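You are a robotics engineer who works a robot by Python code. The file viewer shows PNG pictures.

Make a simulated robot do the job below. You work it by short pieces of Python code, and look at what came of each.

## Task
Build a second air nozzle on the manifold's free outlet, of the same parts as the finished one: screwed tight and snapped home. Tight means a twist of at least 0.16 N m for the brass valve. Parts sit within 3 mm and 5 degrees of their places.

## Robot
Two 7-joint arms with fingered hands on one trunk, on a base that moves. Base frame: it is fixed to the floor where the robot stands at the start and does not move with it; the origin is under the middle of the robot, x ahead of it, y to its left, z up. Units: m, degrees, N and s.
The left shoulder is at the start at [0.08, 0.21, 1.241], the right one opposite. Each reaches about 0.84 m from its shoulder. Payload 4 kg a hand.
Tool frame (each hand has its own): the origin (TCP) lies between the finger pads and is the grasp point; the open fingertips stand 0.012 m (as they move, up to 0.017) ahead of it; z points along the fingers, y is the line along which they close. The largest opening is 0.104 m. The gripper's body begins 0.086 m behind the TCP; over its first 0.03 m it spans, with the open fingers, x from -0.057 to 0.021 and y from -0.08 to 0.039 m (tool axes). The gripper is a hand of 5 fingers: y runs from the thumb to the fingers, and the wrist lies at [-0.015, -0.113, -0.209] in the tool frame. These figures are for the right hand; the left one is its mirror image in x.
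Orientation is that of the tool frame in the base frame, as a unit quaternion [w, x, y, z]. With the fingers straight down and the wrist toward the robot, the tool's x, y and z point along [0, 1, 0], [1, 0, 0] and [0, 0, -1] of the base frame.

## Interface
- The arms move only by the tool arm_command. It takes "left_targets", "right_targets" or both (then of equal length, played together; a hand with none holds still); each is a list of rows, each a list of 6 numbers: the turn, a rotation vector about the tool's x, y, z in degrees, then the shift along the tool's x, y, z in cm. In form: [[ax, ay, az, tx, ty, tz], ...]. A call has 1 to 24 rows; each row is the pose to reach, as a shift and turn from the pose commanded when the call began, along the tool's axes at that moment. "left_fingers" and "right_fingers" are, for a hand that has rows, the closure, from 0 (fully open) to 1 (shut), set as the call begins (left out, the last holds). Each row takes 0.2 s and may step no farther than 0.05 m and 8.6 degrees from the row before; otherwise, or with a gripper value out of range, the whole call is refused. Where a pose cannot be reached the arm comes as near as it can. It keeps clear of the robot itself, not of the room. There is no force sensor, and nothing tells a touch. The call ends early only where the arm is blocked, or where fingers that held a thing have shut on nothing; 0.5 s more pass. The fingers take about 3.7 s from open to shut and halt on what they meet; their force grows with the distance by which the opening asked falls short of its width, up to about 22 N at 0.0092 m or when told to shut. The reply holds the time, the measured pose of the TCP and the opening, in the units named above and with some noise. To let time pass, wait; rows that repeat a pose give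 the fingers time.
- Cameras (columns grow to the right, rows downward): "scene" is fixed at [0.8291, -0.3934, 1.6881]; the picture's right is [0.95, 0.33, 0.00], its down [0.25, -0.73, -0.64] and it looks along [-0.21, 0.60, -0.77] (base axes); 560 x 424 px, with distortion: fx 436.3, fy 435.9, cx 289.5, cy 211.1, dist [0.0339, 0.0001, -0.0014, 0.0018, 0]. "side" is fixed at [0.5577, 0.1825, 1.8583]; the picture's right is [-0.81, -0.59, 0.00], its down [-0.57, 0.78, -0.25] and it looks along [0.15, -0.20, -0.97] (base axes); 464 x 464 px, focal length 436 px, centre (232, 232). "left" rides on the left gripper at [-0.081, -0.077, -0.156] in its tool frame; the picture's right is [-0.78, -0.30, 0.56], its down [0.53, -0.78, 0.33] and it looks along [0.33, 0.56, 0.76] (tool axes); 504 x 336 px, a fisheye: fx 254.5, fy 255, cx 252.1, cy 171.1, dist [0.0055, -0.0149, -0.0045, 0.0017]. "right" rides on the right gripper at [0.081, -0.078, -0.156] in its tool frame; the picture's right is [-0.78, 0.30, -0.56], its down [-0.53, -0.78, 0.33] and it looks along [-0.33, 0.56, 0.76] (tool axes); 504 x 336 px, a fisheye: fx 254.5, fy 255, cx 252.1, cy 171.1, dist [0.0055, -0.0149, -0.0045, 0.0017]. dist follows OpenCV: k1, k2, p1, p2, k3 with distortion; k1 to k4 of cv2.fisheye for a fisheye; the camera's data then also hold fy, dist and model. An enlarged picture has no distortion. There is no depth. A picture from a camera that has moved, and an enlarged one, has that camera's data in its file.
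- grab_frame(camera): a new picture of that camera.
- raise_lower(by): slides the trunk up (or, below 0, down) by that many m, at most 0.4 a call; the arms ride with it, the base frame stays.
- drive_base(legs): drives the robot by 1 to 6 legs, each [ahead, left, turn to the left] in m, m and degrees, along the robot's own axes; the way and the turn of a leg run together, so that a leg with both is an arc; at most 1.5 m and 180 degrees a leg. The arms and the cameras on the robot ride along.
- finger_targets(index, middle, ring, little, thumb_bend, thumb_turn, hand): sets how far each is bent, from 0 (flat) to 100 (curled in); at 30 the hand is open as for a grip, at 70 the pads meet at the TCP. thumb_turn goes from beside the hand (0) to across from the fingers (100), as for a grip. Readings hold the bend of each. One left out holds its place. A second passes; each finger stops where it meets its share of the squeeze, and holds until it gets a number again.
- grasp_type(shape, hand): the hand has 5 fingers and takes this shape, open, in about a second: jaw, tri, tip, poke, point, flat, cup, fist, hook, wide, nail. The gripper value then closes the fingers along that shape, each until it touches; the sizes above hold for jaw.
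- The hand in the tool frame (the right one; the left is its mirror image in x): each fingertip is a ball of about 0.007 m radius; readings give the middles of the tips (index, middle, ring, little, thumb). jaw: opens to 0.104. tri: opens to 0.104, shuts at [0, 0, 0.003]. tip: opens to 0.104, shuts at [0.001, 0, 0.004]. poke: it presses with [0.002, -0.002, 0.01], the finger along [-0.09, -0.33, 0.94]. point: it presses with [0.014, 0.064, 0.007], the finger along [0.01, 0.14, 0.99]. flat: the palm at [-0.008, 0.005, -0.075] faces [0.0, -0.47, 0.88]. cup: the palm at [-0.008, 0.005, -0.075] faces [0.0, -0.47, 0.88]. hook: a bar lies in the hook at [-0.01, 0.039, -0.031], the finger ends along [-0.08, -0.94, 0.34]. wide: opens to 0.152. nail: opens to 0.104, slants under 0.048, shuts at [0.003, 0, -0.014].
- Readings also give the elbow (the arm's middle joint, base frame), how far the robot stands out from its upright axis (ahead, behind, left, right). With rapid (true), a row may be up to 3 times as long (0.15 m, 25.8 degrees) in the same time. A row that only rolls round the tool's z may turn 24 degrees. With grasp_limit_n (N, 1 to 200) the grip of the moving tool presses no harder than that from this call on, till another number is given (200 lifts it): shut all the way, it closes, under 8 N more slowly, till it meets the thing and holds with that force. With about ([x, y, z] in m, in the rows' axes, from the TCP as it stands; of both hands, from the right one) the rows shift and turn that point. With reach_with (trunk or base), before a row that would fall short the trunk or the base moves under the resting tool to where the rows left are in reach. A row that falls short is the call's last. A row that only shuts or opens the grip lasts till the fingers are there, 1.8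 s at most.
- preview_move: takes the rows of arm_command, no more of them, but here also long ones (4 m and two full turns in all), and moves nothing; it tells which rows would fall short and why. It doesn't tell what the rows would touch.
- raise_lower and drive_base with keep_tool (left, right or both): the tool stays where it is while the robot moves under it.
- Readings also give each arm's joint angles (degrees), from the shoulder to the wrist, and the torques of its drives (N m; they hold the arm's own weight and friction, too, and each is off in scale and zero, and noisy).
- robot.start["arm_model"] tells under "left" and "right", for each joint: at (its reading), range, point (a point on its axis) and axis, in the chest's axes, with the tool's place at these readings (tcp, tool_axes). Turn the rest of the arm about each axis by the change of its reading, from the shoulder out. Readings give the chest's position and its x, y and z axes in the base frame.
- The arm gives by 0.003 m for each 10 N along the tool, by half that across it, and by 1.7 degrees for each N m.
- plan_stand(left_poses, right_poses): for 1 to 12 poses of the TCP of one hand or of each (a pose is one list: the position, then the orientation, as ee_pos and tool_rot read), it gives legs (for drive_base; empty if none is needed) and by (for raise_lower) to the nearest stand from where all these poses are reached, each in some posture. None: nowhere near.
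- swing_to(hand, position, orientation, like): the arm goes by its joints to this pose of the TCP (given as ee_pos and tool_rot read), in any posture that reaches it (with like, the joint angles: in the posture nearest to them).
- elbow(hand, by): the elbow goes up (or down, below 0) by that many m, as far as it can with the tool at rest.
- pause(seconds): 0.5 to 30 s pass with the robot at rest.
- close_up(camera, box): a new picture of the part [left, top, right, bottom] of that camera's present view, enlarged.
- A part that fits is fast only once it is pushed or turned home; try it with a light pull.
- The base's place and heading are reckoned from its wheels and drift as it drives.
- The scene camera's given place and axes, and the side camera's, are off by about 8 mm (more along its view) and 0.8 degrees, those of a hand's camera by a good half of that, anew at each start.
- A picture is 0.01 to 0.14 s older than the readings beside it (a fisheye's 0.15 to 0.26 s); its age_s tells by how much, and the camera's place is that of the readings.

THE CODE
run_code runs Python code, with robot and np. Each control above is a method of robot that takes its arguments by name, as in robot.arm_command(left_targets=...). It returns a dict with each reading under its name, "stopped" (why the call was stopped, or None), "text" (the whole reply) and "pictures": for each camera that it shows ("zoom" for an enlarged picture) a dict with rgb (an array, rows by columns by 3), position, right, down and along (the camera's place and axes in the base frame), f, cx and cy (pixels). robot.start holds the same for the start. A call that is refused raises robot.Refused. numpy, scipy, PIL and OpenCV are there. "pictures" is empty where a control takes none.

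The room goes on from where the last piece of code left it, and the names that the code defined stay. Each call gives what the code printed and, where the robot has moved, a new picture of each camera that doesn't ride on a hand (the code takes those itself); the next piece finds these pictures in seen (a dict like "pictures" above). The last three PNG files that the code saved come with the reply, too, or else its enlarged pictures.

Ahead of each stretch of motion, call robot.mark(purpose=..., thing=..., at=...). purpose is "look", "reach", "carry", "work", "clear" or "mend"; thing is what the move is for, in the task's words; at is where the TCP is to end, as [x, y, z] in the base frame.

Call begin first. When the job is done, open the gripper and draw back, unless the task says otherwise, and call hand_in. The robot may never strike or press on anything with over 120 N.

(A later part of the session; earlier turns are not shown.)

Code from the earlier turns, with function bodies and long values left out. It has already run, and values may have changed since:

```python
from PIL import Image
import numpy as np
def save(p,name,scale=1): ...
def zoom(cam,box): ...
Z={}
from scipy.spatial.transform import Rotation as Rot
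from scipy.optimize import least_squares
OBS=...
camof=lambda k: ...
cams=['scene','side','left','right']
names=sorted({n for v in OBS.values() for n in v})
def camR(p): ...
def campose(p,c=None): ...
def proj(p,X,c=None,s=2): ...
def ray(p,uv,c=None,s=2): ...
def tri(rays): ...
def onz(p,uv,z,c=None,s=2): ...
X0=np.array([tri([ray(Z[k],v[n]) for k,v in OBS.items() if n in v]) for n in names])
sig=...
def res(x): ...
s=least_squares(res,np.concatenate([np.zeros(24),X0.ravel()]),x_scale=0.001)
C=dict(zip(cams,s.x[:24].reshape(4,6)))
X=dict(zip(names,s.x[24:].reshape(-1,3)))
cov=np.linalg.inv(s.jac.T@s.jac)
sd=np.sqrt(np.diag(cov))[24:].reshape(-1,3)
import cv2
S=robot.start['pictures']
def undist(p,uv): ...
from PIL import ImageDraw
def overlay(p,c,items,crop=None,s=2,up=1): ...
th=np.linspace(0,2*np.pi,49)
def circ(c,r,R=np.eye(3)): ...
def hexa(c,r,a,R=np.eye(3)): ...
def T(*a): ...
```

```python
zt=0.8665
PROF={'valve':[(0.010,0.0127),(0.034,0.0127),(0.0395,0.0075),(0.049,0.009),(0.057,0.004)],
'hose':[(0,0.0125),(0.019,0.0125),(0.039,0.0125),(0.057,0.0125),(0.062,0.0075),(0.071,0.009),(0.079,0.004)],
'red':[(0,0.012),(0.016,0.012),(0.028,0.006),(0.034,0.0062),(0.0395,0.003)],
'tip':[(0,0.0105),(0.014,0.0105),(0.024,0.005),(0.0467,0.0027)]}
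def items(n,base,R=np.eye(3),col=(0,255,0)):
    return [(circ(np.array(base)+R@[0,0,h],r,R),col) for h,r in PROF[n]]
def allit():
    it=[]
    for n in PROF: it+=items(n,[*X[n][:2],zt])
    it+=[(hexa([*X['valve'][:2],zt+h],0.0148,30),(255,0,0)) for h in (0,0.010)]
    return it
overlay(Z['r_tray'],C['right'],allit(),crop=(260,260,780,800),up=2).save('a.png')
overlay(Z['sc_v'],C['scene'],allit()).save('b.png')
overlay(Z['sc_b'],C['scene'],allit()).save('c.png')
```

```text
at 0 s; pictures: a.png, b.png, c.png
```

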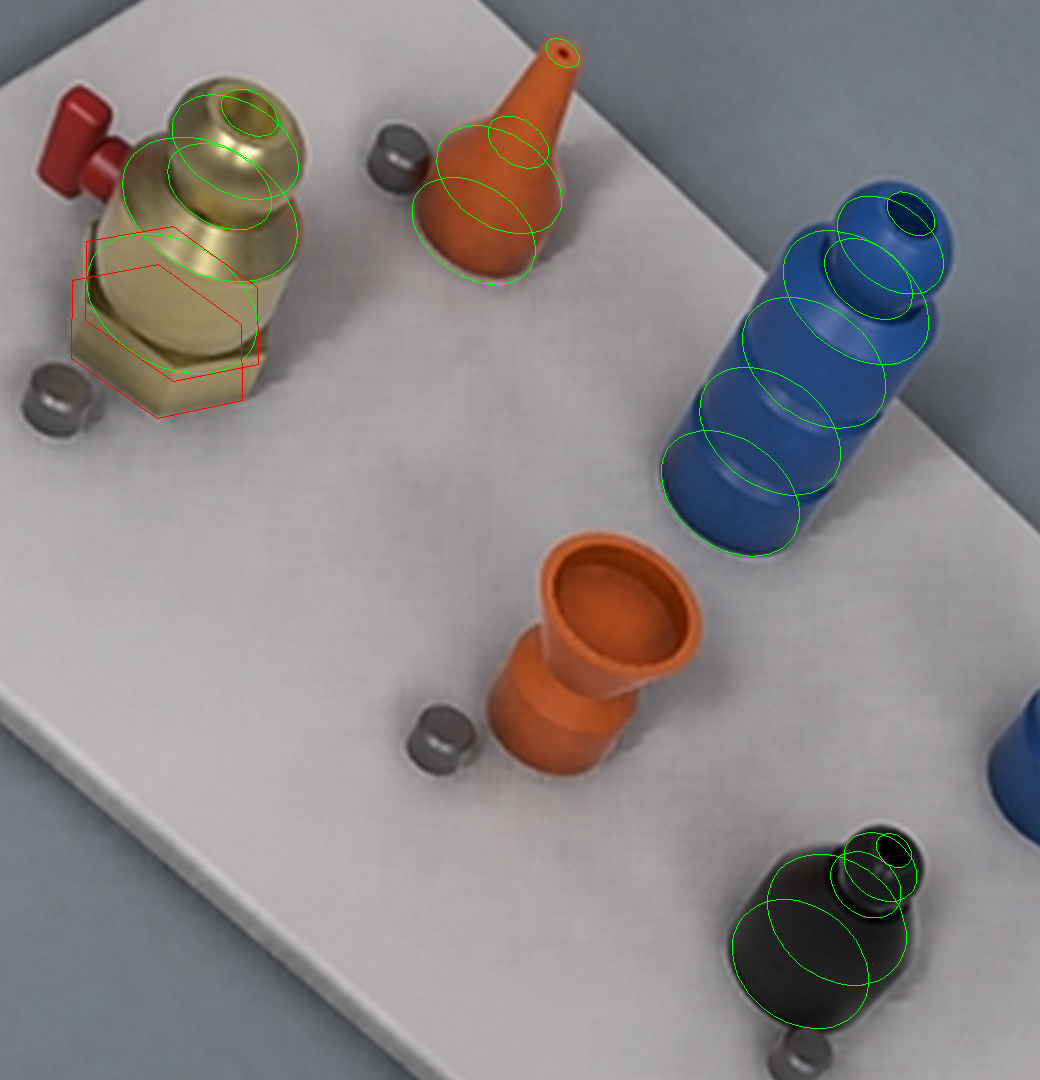

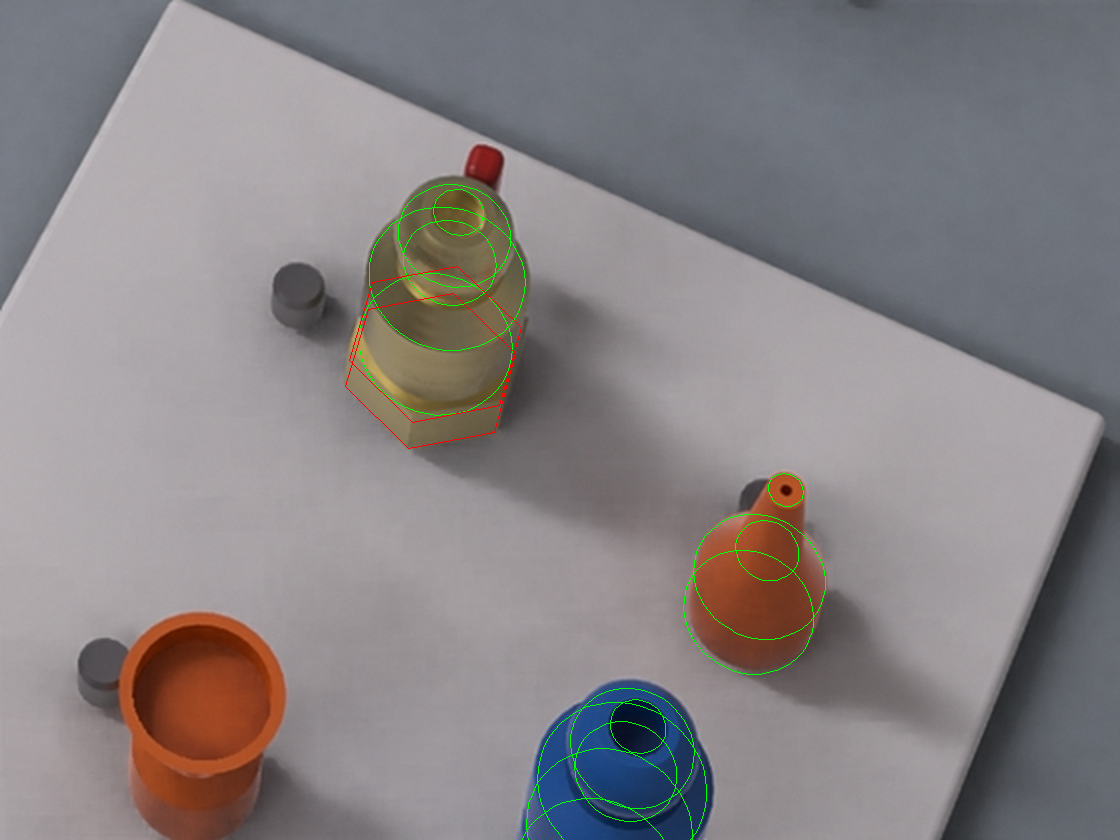

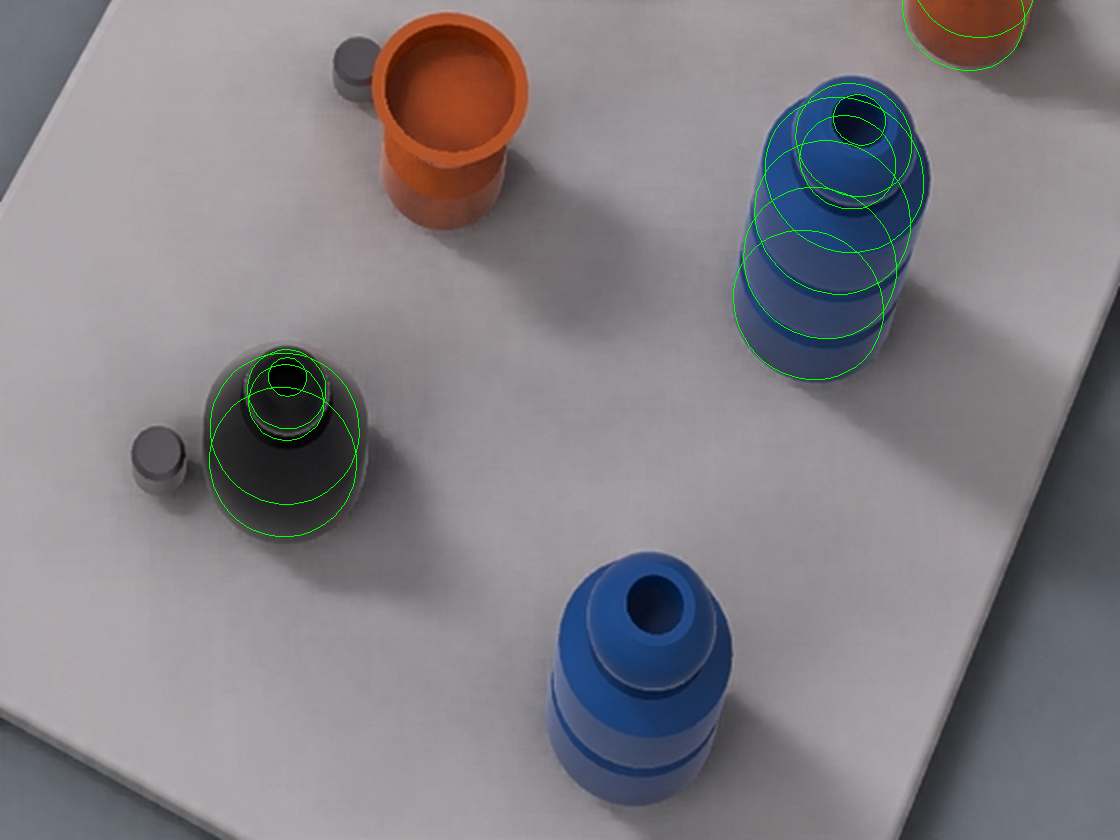

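```python
AM=robot.start['arm_model']
def fk(q,side='right',pts=False):
    m=AM[side]; R=np.eye(3); t=np.zeros(3); P=[];A=[]
    for i in range(7):
        p=np.array(m['point'][i]); a=np.array(m['axis'][i]); a=a/np.linalg.norm(a)
        P.append(R@p+t);A.append(R@a)
        Ri=cv2.Rodrigues(a*np.radians(q[i]-m['at'][i]))[0]
        t=R@(p-Ri@p)+t; R=R@Ri
    tcp=R@np.array(m['tcp'])+t; Rt=R@np.array(m['tool_axes']).T
    return (tcp,Rt,np.array(P),np.array(A)) if pts else (tcp,Rt)
R0=np.array([[0,1,0],[1,0,0],[0,0,-1.]]).T
def Rz(a): return Rot.from_euler('z',a,degrees=True).as_matrix()
def Rd(psi): return Rz(psi)@R0
def ik(p,R,q0,side='right',n=60):
    rng=np.array(AM[side]['range']); mid=rng.mean(1); hw=(rng[:,1]-rng[:,0])/2; q=np.array(q0,float)
    for i in range(n):
        t,Rt,P,A=fk(q,side,True)
        e=np.concatenate([p-t,0.3*cv2.Rodrigues(R@Rt.T)[0].ravel()])
        J=np.vstack([np.cross(A,t-P).T,0.3*A.T])
        Ji=J.T@np.linalg.inv(J@J.T+1e-4*np.eye(6))
        u=(q-mid)/hw
        dq=Ji@e+(np.eye(7)-np.linalg.pinv(J)@J)@(-0.3*u**5)*(i<n-10)
        dq=np.degrees(dq); dq*=min(1,10/(np.abs(dq).max()+1e-9))
        q=np.clip(q+dq,rng[:,0],rng[:,1])
    return q,np.linalg.norm(e),np.min(hw-np.abs(q-mid)),P
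q0=np.array(AM['right']['at'])
import time
t0=time.time()
for rel in [(0.5,-0.1,-0.32),(0.55,-0.2,-0.32),(0.55,0.0,-0.32),(0.5,-0.2,-0.2),(0.5,-0.2,-0.45),(0.6,-0.1,-0.25)]:
    print(rel); q=q0.copy()
    for psi in range(-40,200,20):
        q,e,mg,P=ik(np.array(rel),Rd(psi),q)
        print('  ',psi,np.round(q),round(e,4),round(mg),P[3].round(2))
print(time.time()-t0)
```

```text
(0.5, -0.1, -0.32)
   -40 [-73.  47.  70.  93. -67. -76.  35.] 0.0 34 [ 0.12 -0.   -0.21]
   -20 [-71.  39.  66.  99. -47. -76.  13.] 0.0 36 [ 0.12 -0.03 -0.24]
   0 [-64.  32.  61. 103. -27. -79.  -8.] 0.0 36 [ 0.13 -0.07 -0.26]
   20 [-54.  31.  57. 102.  -9. -85. -29.] 0.0 30 [ 0.15 -0.09 -0.26]
   40 [-39.  30.  45.  98.   6. -93. -46.] 0.0 22 [ 0.18 -0.11 -0.27]
   60 [ -9.  29.  11.  90.  27. -98. -53.] 0.0 17 [ 0.2  -0.19 -0.27]
   80 [ 32.  45. -52.  80.  67. -87. -53.] 0.0 28 [ 0.24 -0.33 -0.22]
   100 [ 34.  63. -75.  69.  94. -81. -71.] 0.0 34 [ 0.29 -0.38 -0.14]
   120 [ 27.  69. -78.  58. 103. -89. -91.] 0.0 26 [ 0.32 -0.35 -0.11]
   140 [  18.   73.  -82.   47.  107.  -98. -111.] 0.0 17 [ 0.34 -0.32 -0.09]
   160 [  10.   76.  -87.   39.  107. -106. -130.] 0.0 9 [ 0.36 -0.28 -0.07]
   180 [   4.   79.  -92.   34.  105. -111. -148.] 0.0 4 [ 0.37 -0.25 -0.06]
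(0.55, -0.2, -0.32)
   -40 [-55.  51.  73.  89. -61. -68.  18.] 0.0 47 [ 0.19 -0.01 -0.19]
   -20 [-53.  49.  74.  94. -43. -68. -10.] 0.0 47 [ 0.2  -0.02 -0.2 ]
   0 [-47.  49.  74.  95. -27. -75. -36.] 0.0 40 [ 0.21 -0.03 -0.2 ]
   20 [-40.  53.  76.  91. -20. -84. -61.] 0.0 31 [ 0.24 -0.04 -0.19]
   40 [-33.  60.  80.  84. -23. -93. -85.] 0.0 22 [ 0.28 -0.05 -0.15]
   60 [ -26.   73.   91.   74.  -39.  -97. -109.] 0.0 18 [ 0.33 -0.07 -0.09]
   80 [ -19.   80.   98.   63.  -54. -100. -125.] 0.0 15 [ 0.35 -0.09 -0.05]
   100 [ -14.   81.  101.   49.  -65. -104. -136.] 0.0 11 [ 0.36 -0.12 -0.04]
   120 [  -9.   81.  100.   35.  -72. -108. -145.] 0.0 7 [ 0.37 -0.14 -0.04]
   140 [  -6.   79.   93.   21.  -74. -113. -154.] 0.0 2 [ 0.37 -0.16 -0.05]
   160 [  -3.   78.   79.    8.  -68. -115. -164.] 0.0062 0 [ 0.37 -0.18 -0.06]
   180 [  -5.   78.   65.    5.  -64. -115. -172.] 0.0424 0 [ 0.37 -0.17 -0.07]
(0.55, 0.0, -0.32)
   -40 [-66.  57.  61.  67. -77. -76.  52.] 0.0 39 [ 0.16  0.02 -0.17]
   -20 [-67.  51.  60.  77. -60. -71.  28.] 0.0 40 [ 0.15  0.   -0.2 ]
   0 [-64.  46.  57.  83. -41. -71.   3.] 0.0 43 [ 0.16 -0.02 -0.22]
   20 [-58.  44.  55.  84. -24. -74. -21.] 0.0 41 [ 0.17 -0.03 -0.22]
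   40 [-50.  45.  53.  81. -11. -81. -44.] 0.0 34 [ 0.2  -0.04 -0.22]
   60 [-41.  47.  48.  74.  -1. -90. -62.] 0.0 25 [ 0.23 -0.06 -0.21]
   80 [-27.  48.  30.  63.  14. -97. -73.] 0.0 18 [ 0.26 -0.11 -0.21]
   100 [ -5.  54. -16.  49.  50. -95. -78.] 0.0 20 [ 0.31 -0.2  -0.19]
   120 [  0.  69. -54.  31.  86. -93. -95.] 0.0 22 [ 0.35 -0.23 -0.12]
   140 [ -14.   79.  -46.    2.   76. -101. -124.] 0.0036 0 [ 0.36 -0.15 -0.07]
   160 [ -27.   87.  -50.    2.   70. -105. -151.] 0.1773 0 [ 0.35 -0.09 -0.03]
   180 [ -35.   89.  -55.    2.   65. -108. -172.] 0.2428 0 [ 0.33 -0.05 -0.01]
(0.5, -0.2, -0.2)
   -40 [-62.  73.  74. 105. -78. -72.   2.] 0.0 42 [ 0.19  0.05 -0.09]
   -20 [-60.  77.  79. 109. -65. -72. -28.] 0.0 38 [ 0.21  0.05 -0.07]
   0 [-54.  83.  83. 110. -56. -77. -57.] 0.0 37 [ 0.24  0.04 -0.04]
   20 [-46.  90.  88. 107. -54. -86. -82.] 0.0 29 [0.27 0.02 0.  ]
   40 [ -38.   96.   93.  100.  -59.  -94. -102.] 0.0 21 [ 0.3  -0.01  0.03]
   60 [ -31.  101.   99.   91.  -68.  -99. -118.] 0.0 16 [ 0.32 -0.04  0.06]
   80 [ -25.  103.  104.   81.  -79. -104. -132.] 0.0 11 [ 0.33 -0.07  0.07]
   100 [ -21.  104.  110.   70.  -89. -108. -144.] 0.0 7 [ 0.34 -0.09  0.08]
   120 [ -18.  104.  114.   60. -100. -111. -155.] 0.0 4 [ 0.35 -0.1   0.08]
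   140 [ -17.  104.  118.   52. -111. -114. -167.] 0.0 1 [ 0.35 -0.11  0.08]
   160 [ -16.  107.  132.   47. -132. -112. -172.] 0.0338 0 [ 0.34 -0.12  0.1 ]
   180 [ -15.  111.  147.   46. -154. -108. -172.] 0.0932 0 [ 0.34 -0.13  0.12]
(0.5, -0.2, -0.45)
   -40 [-66.  24.  72.  86. -45. -63.  38.] 0.0 41 [ 0.11 -0.1  -0.28]
   -20 [-52.  11.  52.  90. -21. -62.  21.] 0.0 53 [ 0.09 -0.17 -0.3 ]
   0 [-40.   9.  46.  91.  -2. -61.  -8.] 0.0 54 [ 0.09 -0.18 -0.3 ]
   20 [-29.  12.  43.  88.  14. -67. -38.] 0.0 48 [ 0.11 -0.18 -0.3 ]
   40 [-14.  17.  34.  82.  23. -77. -61.] 0.0 38 [ 0.14 -0.18 -0.29]
   60 [  6.  22.  12.  73.  31. -86. -77.] 0.0 29 [ 0.17 -0.22 -0.28]
   80 [ 30.  32. -27.  62.  51. -88. -86.] 0.0 27 [ 0.2  -0.29 -0.26]
   100 [ 38.  49. -66.  50.  82. -83. -98.] 0.0 32 [ 0.24 -0.36 -0.2 ]
   120 [  30.   57.  -74.   38.   92.  -89. -117.] 0.0 26 [ 0.28 -0.35 -0.17]
   140 [  20.   61.  -77.   26.   92.  -96. -136.] 0.0 19 [ 0.32 -0.32 -0.15]
   160 [  11.   64.  -78.   18.   87. -102. -154.] 0.0 13 [ 0.34 -0.28 -0.14]
   180 [   6.   65.  -84.   16.   84. -104. -169.] 0.0 3 [ 0.34 -0.26 -0.13]
(0.6, -0.1, -0.25)
   -40 [-54.  67.  65.  72. -78. -73.  32.] 0.0 42 [ 0.22  0.02 -0.13]
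   -20 [-55.  66.  69.  80. -64. -68.   4.] 0.0 47 [ 0.22  0.02 -0.13]
   0 [-53.  68.  72.  83. -50. -70. -25.] 0.0 45 [ 0.23  0.02 -0.12]
   20 [-48.  72.  77.  82. -41. -76. -51.] 0.0 39 [ 0.25  0.01 -0.1 ]
   40 [-41.  77.  82.  76. -40. -84. -74.] 0.0 31 [ 0.28 -0.   -0.07]
   60 [-34.  82.  88.  66. -45. -91. -92.] 0.0 24 [ 0.31 -0.03 -0.04]
   80 [ -26.   86.   92.   53.  -52.  -97. -106.] 0.0 18 [ 0.34 -0.06 -0.02]
   100 [ -18.   86.   92.   36.  -56. -103. -115.] 0.0 12 [ 0.36 -0.1  -0.02]
   120 [  -7.   85.   77.    9.  -45. -106. -119.] 0.0 7 [ 0.37 -0.16 -0.03]
   140 [   7.   90.   71.    2.  -42. -104. -123.] 0.1782 0 [ 0.38 -0.23 -0.  ]
   160 [  10.   94.   66.    2.  -42. -107. -136.] 0.2648 0 [ 0.38 -0.24  0.01]
   180 [   8.   98.   60.    2.  -45. -110. -152.] 0.2978 0 [ 0.38 -0.23  0.03]
0.7453231811523438
at 0 s; pictures: none, as the robot has not moved
```

```python
def q2R(q): return Rot.from_quat([q[1],q[2],q[3],q[0]]).as_matrix()
def pose(r,side='right'): return np.array(r[side+'_ee_pos']),q2R(r[side+'_tool_rot'])
def row(p0,Rr0,p,R): return [*np.degrees(Rot.from_matrix(Rr0.T@R).as_rotvec()),*(100*Rr0.T@(np.array(p)-p0))]
p0,Rr0=pose(robot.start)
def test(bx,by,h,dz=0):
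    tr=lambda p: Rz(-h)@(np.array(p)-[bx,by,dz])
    wp=[((.787,.006,.96),0),((.787,.006,.893),0),((.787,.006,.95),0),((.81,.08,.96),90),((.8365,.158,.95),170),((.8365,.158,.93),170)]+[((.8365,.158,.925),a) for a in (125,80,35,-10,35,80,125,150,170,180)]+[((.8365,.158,1.0),90),((.8365,.158,1.07),90)]
    rows=[[float(v) for v in row(p0,Rr0,tr(p),Rd(a-h))] for p,a in wp]
    r=robot.preview_move(right_targets=rows); print((bx,by,h,dz),r['text'][:700]); return r
r=test(.32,.25,-9); print(r.keys())
test(.32,.25,0);test(.36,.25,0);test(.36,.32,0);test(.36,.25,0,.08);test(.38,.2,10,.05);
```

```text
(0.32, 0.25, -9, 0) right hand would fall short: row 6, 15, 16, 17, 18 (row 6: joint 4, 6 at its end (1 is at the shoulder); short by 0.01 m and 0.0 degrees; another posture of the arm reaches the last pose; with reach_with the robot looks for a place from which the rows are in reach)
right fingertips at the last pose, as now bent (base frame): [[0.509, 0.044, 1.069], [0.525, 0.048, 1.068], [0.542, 0.05, 1.072], [0.557, 0.051, 1.091], [0.533, -0.07, 1.07]]
dict_keys(['stopped', 'text', 'right hand would fall short', 'right fingertips at the last pose, as now bent (base frame)', 'pictures'])
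(0.32, 0.25, 0, 0) right hand would fall short: row 10 (row 10: the arm would meet the robot's body; short by 0.0 m and 4.0 degrees; another posture of the arm reaches the last pose; with reach_with the robot looks for a place from which the rows are in reach)
right fingertips at the last pose, as now bent (base frame): [[0.51, -0.036, 1.069], [0.527, -0.035, 1.068], [0.544, -0.035, 1.072], [0.559, -0.037, 1.091], [0.515, -0.153, 1.069]]
(0.36, 0.25, 0, 0) right hand would fall short: row 6, 10 (row 6: joint 3, 7 at its end (1 is at the shoulder); short by 0.01 m and 1.0 degrees; another posture of the arm reaches the last pose; with reach_with the robot looks for a place from which the rows are in reach)
right fingertips at the last pose, as now bent (base frame): [[0.47, -0.036, 1.069], [0.487, -0.035, 1.068], [0.504, -0.035, 1.072], [0.519, -0.037, 1.091], [0.475, -0.153, 1.069]]
(0.36, 0.32, 0, 0) right hand would fall short: row 5, 6, 7, 10 (row 5: joint 3, 7 at its end (1 is at the shoulder); short by 0.016 m and 17.0 degrees; another posture of the arm reaches the last pose; with reach_with the robot looks for a place from which the rows are in reach)
right fingertips at the last pose, as now bent (base frame): [[0.47, -0.106, 1.068], [0.487, -0.105, 1.067], [0.504, -0.105, 1.071], [0.518, -0.107, 1.09], [0.475, -0.223, 1.069]]
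(0.36, 0.25, 0, 0.08) every row is in reach
right fingertips at the last pose, as now bent (base frame): [[0.47, -0.036, 0.989], [0.487, -0.035, 0.988], [0.504, -0.035, 0.992], [0.519, -0.037, 1.011], [0.476, -0.153, 0.989]]
(0.38, 0.2, 10, 0.05) every row is in reach
right fingertips at the last pose, as now bent (base frame): [[0.446, -0.064, 1.018], [0.463, -0.066, 1.017], [0.479, -0.069, 1.021], [0.494, -0.074, 1.04], [0.431, -0.181, 1.019]]
at 0 s; pictures: scene, side
```

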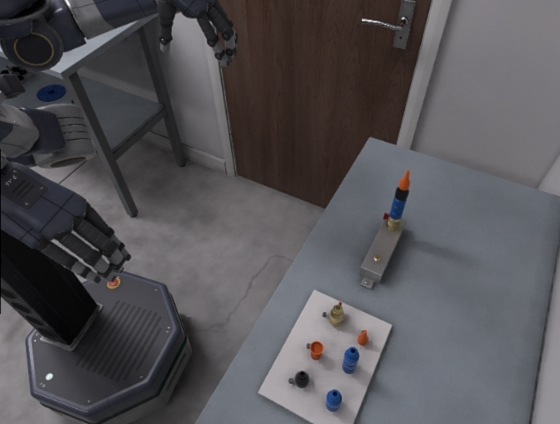

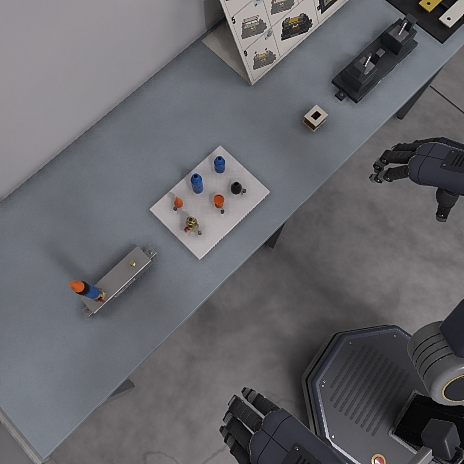

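```python
def test(bx,by,h,dz=0,lo=-10,hi=180):
    tr=lambda p: Rz(-h)@(np.array(p)-[bx,by,dz])
    wp=[((.787,.006,.96),0),((.787,.006,.893),0),((.787,.006,.95),0),((.81,.08,.96),90),((.8365,.158,.95),170)]+[((.8365,.158,.925),a) for a in (hi,125,80,35,lo,35,80,125,hi)]+[((.8365,.158,1.0),120),((.834,-.077,.92),100),((.8365,.158,1.07),100)]
    rows=[[float(v) for v in row(p0,Rr0,tr(p),Rd(a-h))] for p,a in wp]
    r=robot.preview_move(right_targets=rows); print((bx,by,h,dz),r['text'].split('\n')[0][:150]); return r
for a in [(.36,.2,0,0),(.36,.15,0,0),(.36,.2,0,.05),(.36,.15,0,.05),(.36,.2,0,.08),(.36,.15,0,.08),(.34,.2,0,.06),(.36,.2,10,0),(.36,.15,10,0),(.34,.15,10,0),(.36,.15,15,0),(.36,.1,15,0),(.36,.1,20,0),(.36,.15,10,.04)]: test(*a)
```

```text
(0.36, 0.2, 0, 0) right hand would fall short: row 10 (row 10: the arm would meet the robot's body; short by 0.0 m and 31.0 degrees; another posture of the arm reaches 
(0.36, 0.15, 0, 0) right hand would fall short: row 10 (row 10: the arm would meet the robot's body; short by 0.0 m and 46.0 degrees; another posture of the arm reaches 
(0.36, 0.2, 0, 0.05) every row is in reach
(0.36, 0.15, 0, 0.05) every row is in reach
(0.36, 0.2, 0, 0.08) every row is in reach
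(0.36, 0.15, 0, 0.08) every row is in reach
(0.34, 0.2, 0, 0.06) every row is in reach
(0.36, 0.2, 10, 0) right hand would fall short: row 5, 6, 7, 10 (row 5: joint 6, 7 at its end (1 is at the shoulder); short by 0.021 m and 22.0 degrees; another posture 
(0.36, 0.15, 10, 0) right hand would fall short: row 5, 10 (row 5: joint 6, 7 at its end (1 is at the shoulder); short by 0.004 m and 4.0 degrees; another posture of the 
(0.34, 0.15, 10, 0) right hand would fall short: row 10 (row 10: the arm would meet the robot's body; short by 0.0 m and 19.0 degrees; another posture of the arm reaches 
(0.36, 0.15, 15, 0) right hand would fall short: row 6, 10 (row 6: joint 3, 7 at its end (1 is at the shoulder); short by 0.01 m and 4.0 degrees; another posture of the a
(0.36, 0.1, 15, 0) right hand would fall short: row 10, 11, 15 (row 10: the arm would meet the robot's body; short by 0.001 m and 33.0 degrees; another posture of the ar
(0.36, 0.1, 20, 0) every row is in reach
(0.36, 0.15, 10, 0.04) every row is in reach
at 0 s; pictures: scene, side
```

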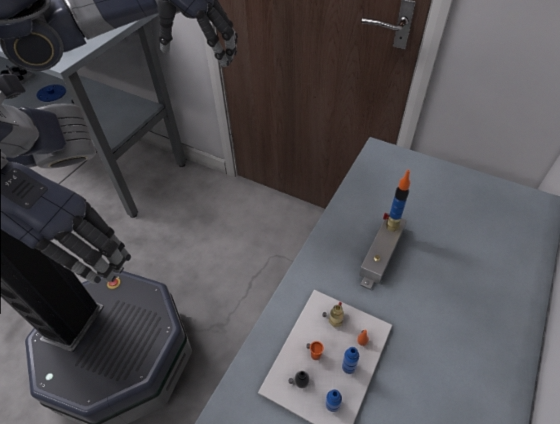

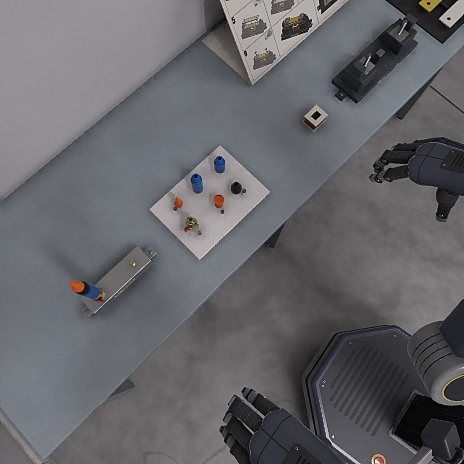

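```python
test(.34,.2,0,.07)
def avg_read(n=8):
    rs=[robot.grab_frame(camera='side') for i in range(n)]
    return rs
rs=avg_read(3); print(rs[0].keys()); print([r.get('right_ee_pos') for r in rs])
robot.mark(purpose='reach',thing='brass valve',at=[0.787,0.006,0.893])
r=robot.raise_lower(by=0.07); print(r['stopped'])
r=robot.drive_base(legs=[[0.34,0.20,0]]); print(r['text'])
```

```text
(0.34, 0.2, 0, 0.07) every row is in reach
dict_keys(['stopped', 'text', 'taken', 'pictures'])
[None, None, None]
None
t: 4.7
left_ee_pos: [0.7782, 0.4172, 1.3398]
left_tool_rot: [0.0, 0.705, 0.709, -0.001]
left_opening: 0.104
left_shape: jaw
left_bend: [30.0, 30.0, 30.0, 30.0, 30.0, 97.0]
left_fingertips: [[-0.006, 0.0579, 0.0032], [0.0115, 0.0594, 0.0045], [0.0281, 0.0607, -0.0001], [0.0426, 0.0569, -0.0188], [-0.0003, -0.0586, 0.0019]]
left_joint angles: [48.3, 98.9, -39.1, 102.6, 78.3, -115.2, 46.6]
left_joint torques: [1.05, 10.96, 4.12, -1.15, -0.62, 0.46, 0.01]
left_elbow: [0.6021, 0.6406, 1.3435]
right_ee_pos: [0.7972, 0.0275, 1.283]
right_tool_rot: [-0.001, 0.706, 0.709, -0.002]
right_opening: 0.1035
right_shape: jaw
right_bend: [30.0, 30.0, 30.0, 30.0, 30.0, 97.0]
right_fingertips: [[0.0064, 0.0576, 0.0022], [-0.0113, 0.059, 0.0043], [-0.0284, 0.0587, 0.0004], [-0.0427, 0.057, -0.0185], [0.0003, -0.0595, 0.0015]]
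right_joint angles: [-44.7, 86.3, 41.0, 107.2, -65.9, -115.5, -43.4]
right_joint torques: [1.07, 10.43, -2.84, 0.07, 0.36, 0.48, -0.05]
right_elbow: [0.6161, 0.2085, 1.2764]
trunk travel left (down, up): [-0.686, 0.154]
robot x, y, heading: [0.3333, 0.2016, 0.3]
stands out: [0.539, 0.27, 0.52, 0.3]
chest position: [0.3379, 0.1989, 1.3101]
chest axes: [[1.0, 0.0027, -0.003], [-0.0027, 1.0, -0.0013], [0.003, 0.0013, 1.0]]
at 5 s; pictures: scene, side
```

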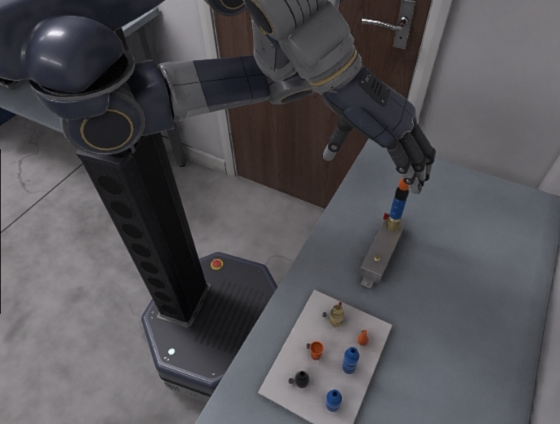

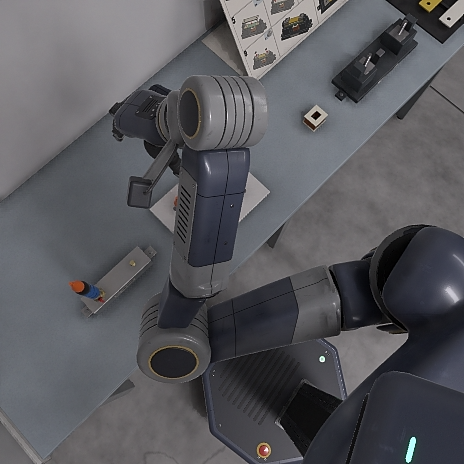

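```python
RD={'s1':r}
def projraw(p,Xw,c=None):
    R,t=campose(p,c); Y=(np.atleast_2d(Xw)-t)@R
    K=np.array([[p['f'],0,p['cx']],[0,p.get('fy',p['f']),p['cy']],[0,0,1]])
    if 'dist' not in p: return np.squeeze(Y[:,:2]/Y[:,2:]*p['f']+[p['cx'],p['cy']])
    if p['model']=='fisheye': return np.squeeze(cv2.fisheye.projectPoints(Y.reshape(-1,1,3),np.zeros(3),np.zeros(3),K,np.array(p['dist']))[0])
    return np.squeeze(cv2.projectPoints(Y,np.zeros(3),np.zeros(3),K,np.array(p['dist']))[0])
def grab(cam): return robot.grab_frame(camera=cam)['pictures'][cam]
def look(cam,Xw,half):
    p=grab(cam); u,v=projraw(p,Xw,C[cam]); H,W=p['rgb'].shape[:2]
    hv=half*(0.75 if cam=='scene' else 1)
    b=[max(0,u-half),max(0,v-hv),min(W,u+half),min(H,v+hv)]
    return zoom(cam,[int(round(a)) for a in b])
pl=grab('left');pr=grab('right')
Image.fromarray(np.vstack([pl['rgb'],pr['rgb']])).resize((756,1008),Image.LANCZOS).save('a.png')
Z['r_1']=look('right',[0.80,0.02,0.89],95)
Z['l_1']=look('left',[0.83,0.16,0.90],42)
save(Z['r_1'],'b.png',2);save(Z['l_1'],'c.png',2)
print(Z['r_1']['f'],Z['l_1']['f'],Z['r_1']['position'],pr['position'])
```

```text
404.4 744.1 [0.7187 0.1099 1.4415] [0.7187 0.1099 1.4415]
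at 5 s; pictures: a.png, b.png, c.png
```

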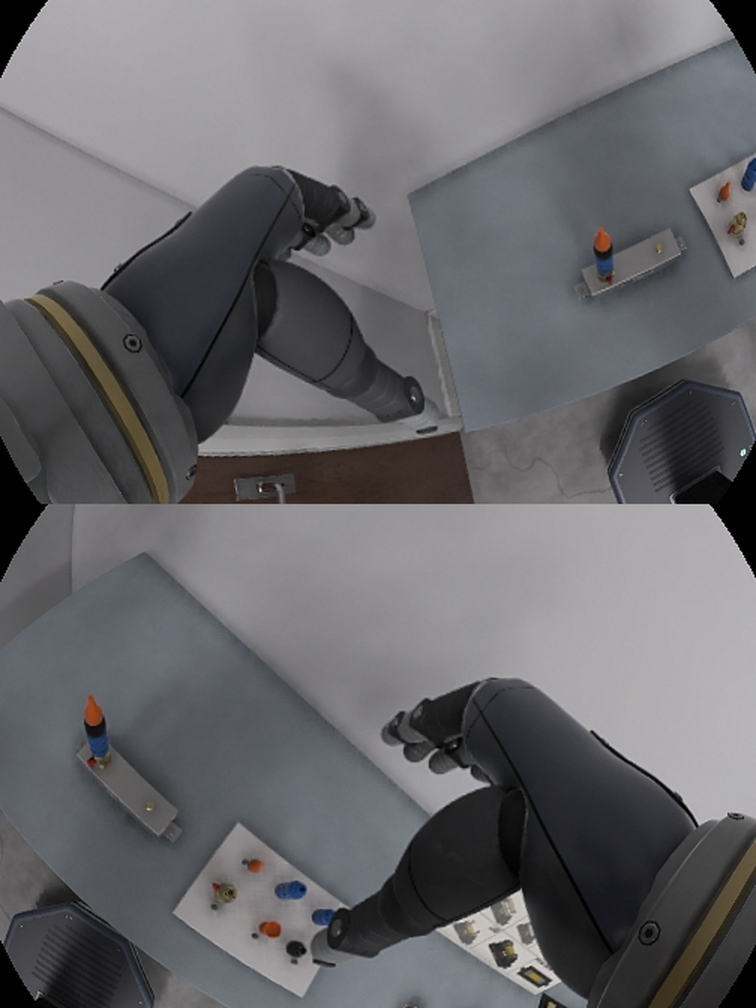

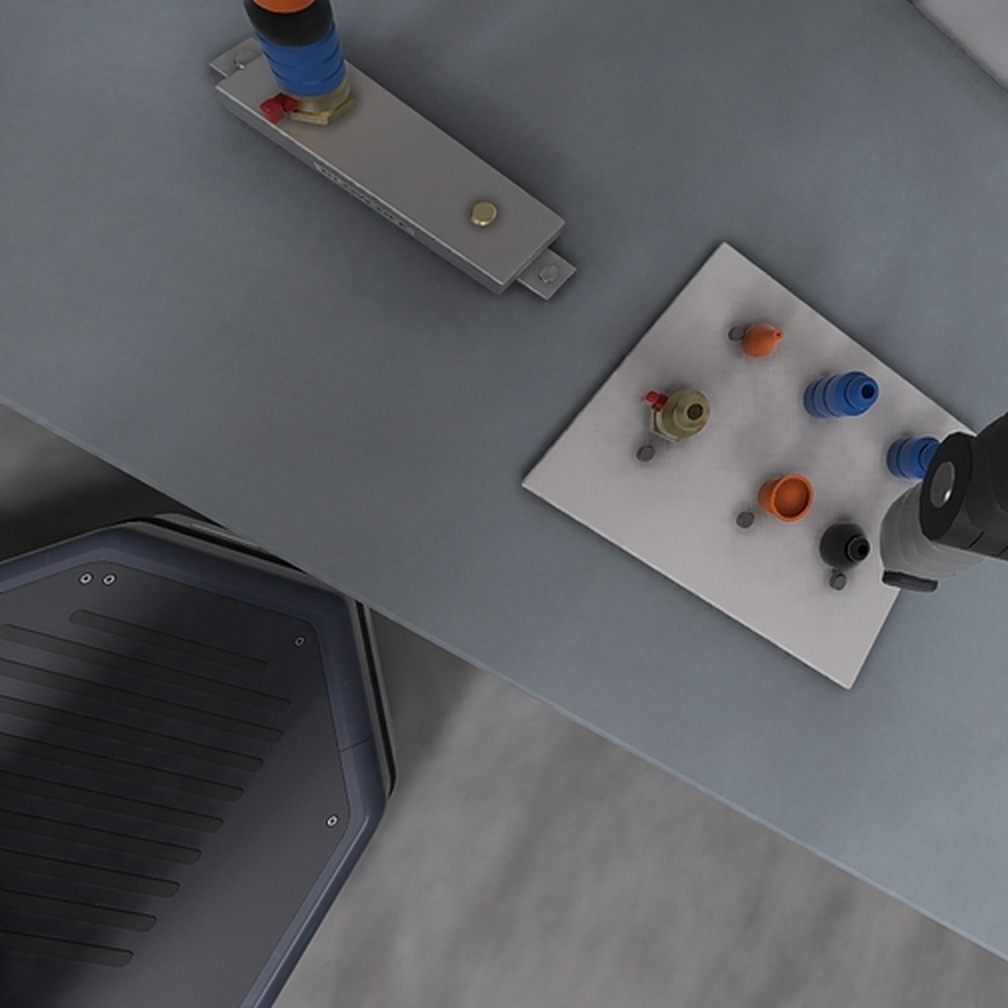

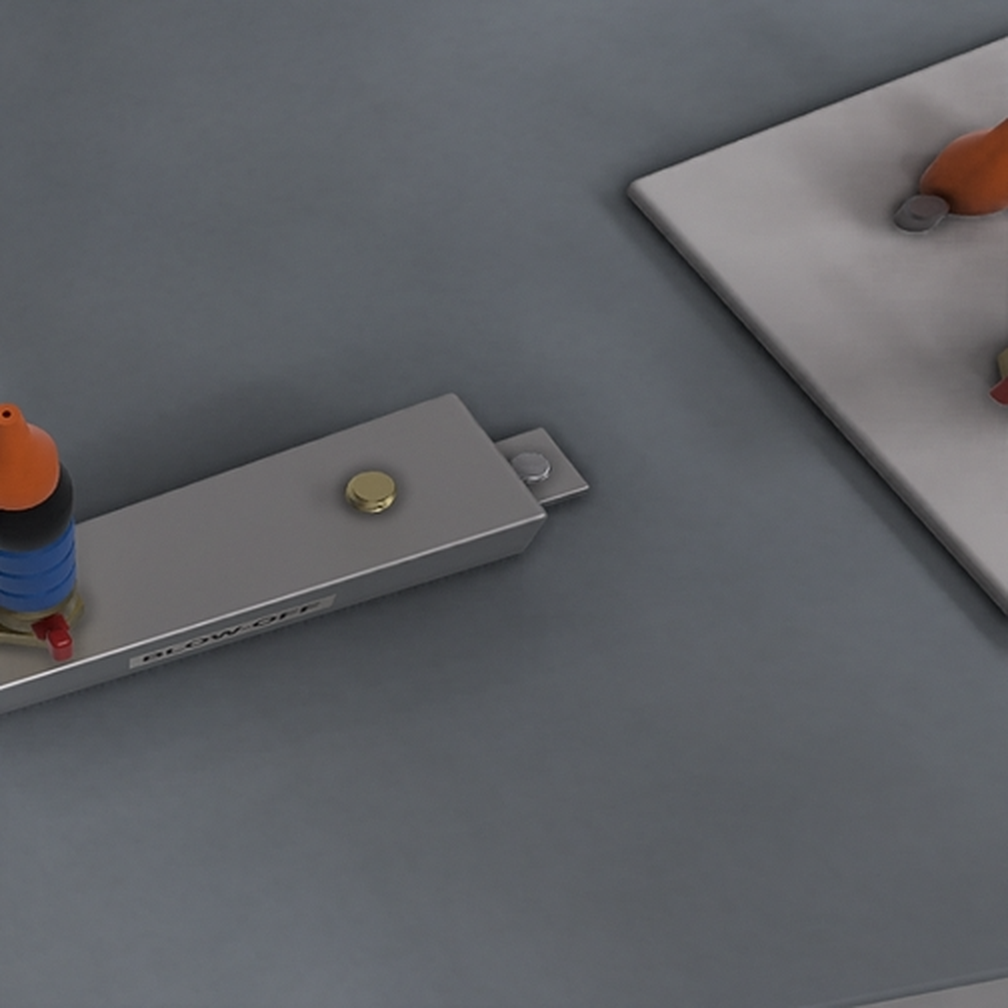

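```python
OBS['r_1']=dict(stud=(485,212),mNR=(501,284),mFR=(563,221),mNL=(217,87),bolt=(548,273),ear=(547,298),A=(523,485),B=(724,243),D=(849,688),valve=(696,412),tip=(778,336),hose=(868,391),red=(862,550),flare=(792,498),pv=(646,453),pf=(746,520),pr=(839,582))
OBS['l_1']=dict(stud=(373,487),mNR=(545,515),mFR=(454,395),bolt=(532,465),ear=(588,487),B=(629,186),fin=(7,413),pt=(924,210))
GRP={k:(camof(k)+'0' if k in('l_tray','l_man','r_tray') else k) for k in OBS}
PN={}
def compose(c,n): return c+n
def BA(verbose=True):
    global C,X,PN,ODO
    names=sorted({n for v in OBS.values() for n in v})
    for k in OBS: GRP.setdefault(k,k)
    grps=sorted({GRP[k] for k in OBS if camof(k) in('left','right')})
    for n in names:
        if n not in X: X[n]=tri([ray(Z[k],v[n],C[camof(k)]) for k,v in OBS.items() if n in v])
    ng=len(grps)
    def unpack(x):
        return dict(zip(cams,x[:24].reshape(4,6))),x[24:27],dict(zip(grps,x[27:27+6*ng].reshape(-1,6))),dict(zip(names,x[27+6*ng:].reshape(-1,3)))
    def res(x):
        Cc,o,pn,Xx=unpack(x); r=[]
        for k,v in OBS.items():
            P=np.array([Xx[n] for n in v]); c=Cc[camof(k)]
            if GRP[k] in pn: c=c+pn[GRP[k]]
            if GRP[k] in('left0','right0'): P=(P-[.34,.2,0])@Rz(np.degrees(o[2])).T+[.34+o[0],.2+o[1],0]
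            r.append((np.atleast_2d(proj(Z[k],P,c))-np.array(list(v.values()))).ravel()/np.repeat([2.0 if n in('A','B','C','D','mFR','mNR','mNL','ear') else 1.0 for n in v],2))
        n1=sum(len(a) for a in r)
        r+=[Cc[c]/np.array(sig[c])/(1.5 if c in('scene','side') else 1) for c in cams]+[o/[.006,.006,.008]]+[pn[g]/np.array([.0005]*3+[.002]*3) for g in grps]
        # level tray / manifold
        r.append(np.array([Xx['A'][2]-Xx['B'][2],Xx['A'][2]-Xx['C'][2],Xx['A'][2]-Xx['D'][2],Xx['pv'][2]-Xx['pt'][2],Xx['pv'][2]-Xx['pr'][2],Xx['pv'][2]-Xx['pf'][2],Xx['mNL'][2]-Xx['mNR'][2]])/0.0004)
        res.n1=n1
        return np.concatenate(r)
    x0=np.concatenate([np.concatenate([C[c] for c in cams]),np.zeros(3+6*ng),np.concatenate([X[n] for n in names])])
    s=least_squares(res,x0,x_scale=0.001)
    C,ODO,PN,Xn=unpack(s.x); X.update(Xn)
    if verbose:
        print('rms',np.sqrt(np.mean(s.fun[:res.n1]**2)),np.abs(s.fun[:res.n1]).max(),'odo',ODO)
        for c in cams: print(c,C[c][:3]*1000,np.degrees(C[c][3:]))
        sd=np.sqrt(np.diag(np.linalg.inv(s.jac.T@s.jac)))[27+6*ng:].reshape(-1,3)
        for n,e in zip(names,sd):
            if n in('A','B','valve','hose','red','tip','stud','fin','mNR'): print(n,X[n],e)
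BA()
class Cmd: pass
cmd=Cmd(); cmd.p,cmd.R=pose(r)
LOG=[]
def status(r):
    p,R=pose(r); d=Rot.from_matrix(R@cmd.R.T).as_rotvec()
    print('t',r['t'],'stop',r['stopped'],'pos',p,'err mm',((p-cmd.p)*1000).round(1),'deg',np.degrees(d).round(2),'open',r['right_opening'],'\n  q',r['right_joint angles'],'tau',r['right_joint torques'],'chest',r['chest position'][2])
def send(poses,sync=0.0,**kw):
    global last
    rows=[[float(v) for v in row(cmd.p,cmd.R,p,R)] for p,R in poses]
    r=robot.arm_command(right_targets=rows,**kw); last=r
    cmd.p,cmd.R=np.array(poses[-1][0],float),poses[-1][1]
    LOG.append((cmd.p.copy(),cmd.R.copy(),{k:v for k,v in r.items() if k!='pictures'}))
    status(r)
    if r['stopped']: print(r['text'])
    if sync:
        p,R=pose(r); cmd.p=cmd.p+sync*(p-cmd.p); cmd.R=Rot.from_rotvec(sync*Rot.from_matrix(R@cmd.R.T).as_rotvec()).as_matrix()@cmd.R
    return r
def psi_of(R):
    M=R@R0.T; a=np.degrees(np.arctan2(M[1,0],M[0,0])); return a+360 if a<-100 else a
from scipy.interpolate import BSpline
def path(ctrl,psi1,n=None,step=0.035,dpsi=8.0,Rend=None):
    # smooth path from the commanded pose, through a control polygon, turning on the way
    P=np.array([cmd.p]+[np.array(c,float) for c in ctrl]); k=min(2,len(P)-1)
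    kn=np.concatenate([[0]*k,np.linspace(0,1,len(P)-k+1),[1]*k]); D=BSpline(kn,P,k)(np.linspace(0,1,400))
    L=np.concatenate([[0],np.cumsum(np.linalg.norm(np.diff(D,axis=0),axis=1))])
    ps0=psi_of(cmd.R); tilt0=Rot.from_matrix(cmd.R@Rd(ps0).T).as_rotvec()
    tilt1=np.zeros(3) if Rend is None else Rot.from_matrix(Rend@Rd(psi1).T).as_rotvec()
    if n is None: n=int(min(24,np.ceil(max(L[-1]/step,abs(psi1-ps0)/dpsi))+2))
    w=np.minimum(1,np.minimum(np.arange(1,n+1),np.arange(n,0,-1))/2.5); u=np.cumsum(w)/w.sum()
    out=[]
    for a in u:
        p=np.array([np.interp(a*L[-1],L,D[:,i]) for i in range(3)]) if L[-1]>1e-9 else D[-1]
        out.append((p,Rot.from_rotvec(tilt0*(1-a)+tilt1*a).as_matrix()@Rd(ps0+a*(psi1-ps0))))
    return out
r=robot.grasp_type(shape='tri',hand='right'); print(r['right_fingertips'],r['right_bend']); status(r)
r=send(path([[X['valve'][0],X['valve'][1],0.975]],0),sync=0.8,right_fingers=0.45)
print(r['right_fingertips'],r['right_bend'],r['pictures'].keys())
pr=grab('right'); save(pr,'a.png',2)
Z['sc_2']=look('scene',[.787,.006,.95],62); save(Z['sc_2'],'b.png',2)
Z['r_2']=look('right',[.787,.006,.90],80); save(Z['r_2'],'c.png',2)
```

```text
rms 0.5632749150879478 2.262755507395468 odo [-0.0032 -0.0033  0.0022]
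scene [-2.305  -3.3474  4.246 ] [-0.0215  0.2808  0.83  ]
side [-0.6069 -0.8534  5.1123] [0.4798 0.624  0.5322]
left [-2.0291  3.3769 -5.5918] [-0.4117 -0.1265  0.0798]
right [ 2.0107 -1.0336  8.7025] [0.0925 0.3196 0.0001]
A [0.7266 0.0604 0.8675] [0.0027 0.0029 0.0059]
B [0.8961 0.0335 0.8675] [0.0032 0.0031 0.0059]
fin [0.8531 0.2557 1.0763] [0.0027 0.0024 0.0043]
hose [ 0.8336 -0.0756  0.9468] [0.0029 0.0035 0.0052]
mNR [0.8102 0.1296 0.8957] [0.0028 0.0026 0.0056]
red [ 0.7581 -0.1274  0.9077] [0.0029 0.0038 0.0055]
stud [0.8376 0.1584 0.9053] [0.0029 0.0026 0.0056]
tip [ 0.8473 -0.0179  0.9146] [0.003  0.0032 0.0055]
valve [0.7878 0.0069 0.9247] [0.0028 0.003  0.0053]
[[0.008, 0.0572, 0.0033], [-0.0092, 0.0584, 0.003], [-0.025, -0.0072, -0.0517], [-0.0359, -0.0088, -0.0561], [0.0003, -0.0595, 0.0015]] [31.0, 30.0, 93.0, 92.0, 30.0, 97.0]
t 5.6 stop None pos [0.7983 0.0287 1.2843] err mm [1.1 1.2 1.3] deg [ 0.   -0.16 -0.08] open 0.1021 
  q [-44.7, 86.3, 41.0, 107.1, -65.9, -115.5, -43.3] tau [1.01, 9.85, -2.53, -0.28, 0.47, 0.63, 0.04] chest 1.3107
t 8.7 stop None pos [0.7871 0.0052 0.9779] err mm [-0.7 -1.7  2.9] deg [-0.08  0.08  0.16] open 0.0565 
  q [-68.1, 54.6, 100.6, 115.8, -25.4, -72.5, -51.7] tau [1.26, 6.41, -2.94, 4.08, 0.59, 0.4, -0.01] chest 1.3112
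[[0.0096, 0.0351, 0.0038], [-0.0086, 0.0358, 0.0046], [-0.0248, -0.0076, -0.0554], [-0.0381, -0.0076, -0.0612], [-0.0004, -0.0359, 0.0029]] [48.0, 48.0, 95.0, 96.0, 48.0, 100.0] dict_keys([])
at 9 s; pictures: scene, side, a.png, b.png, c.png
```

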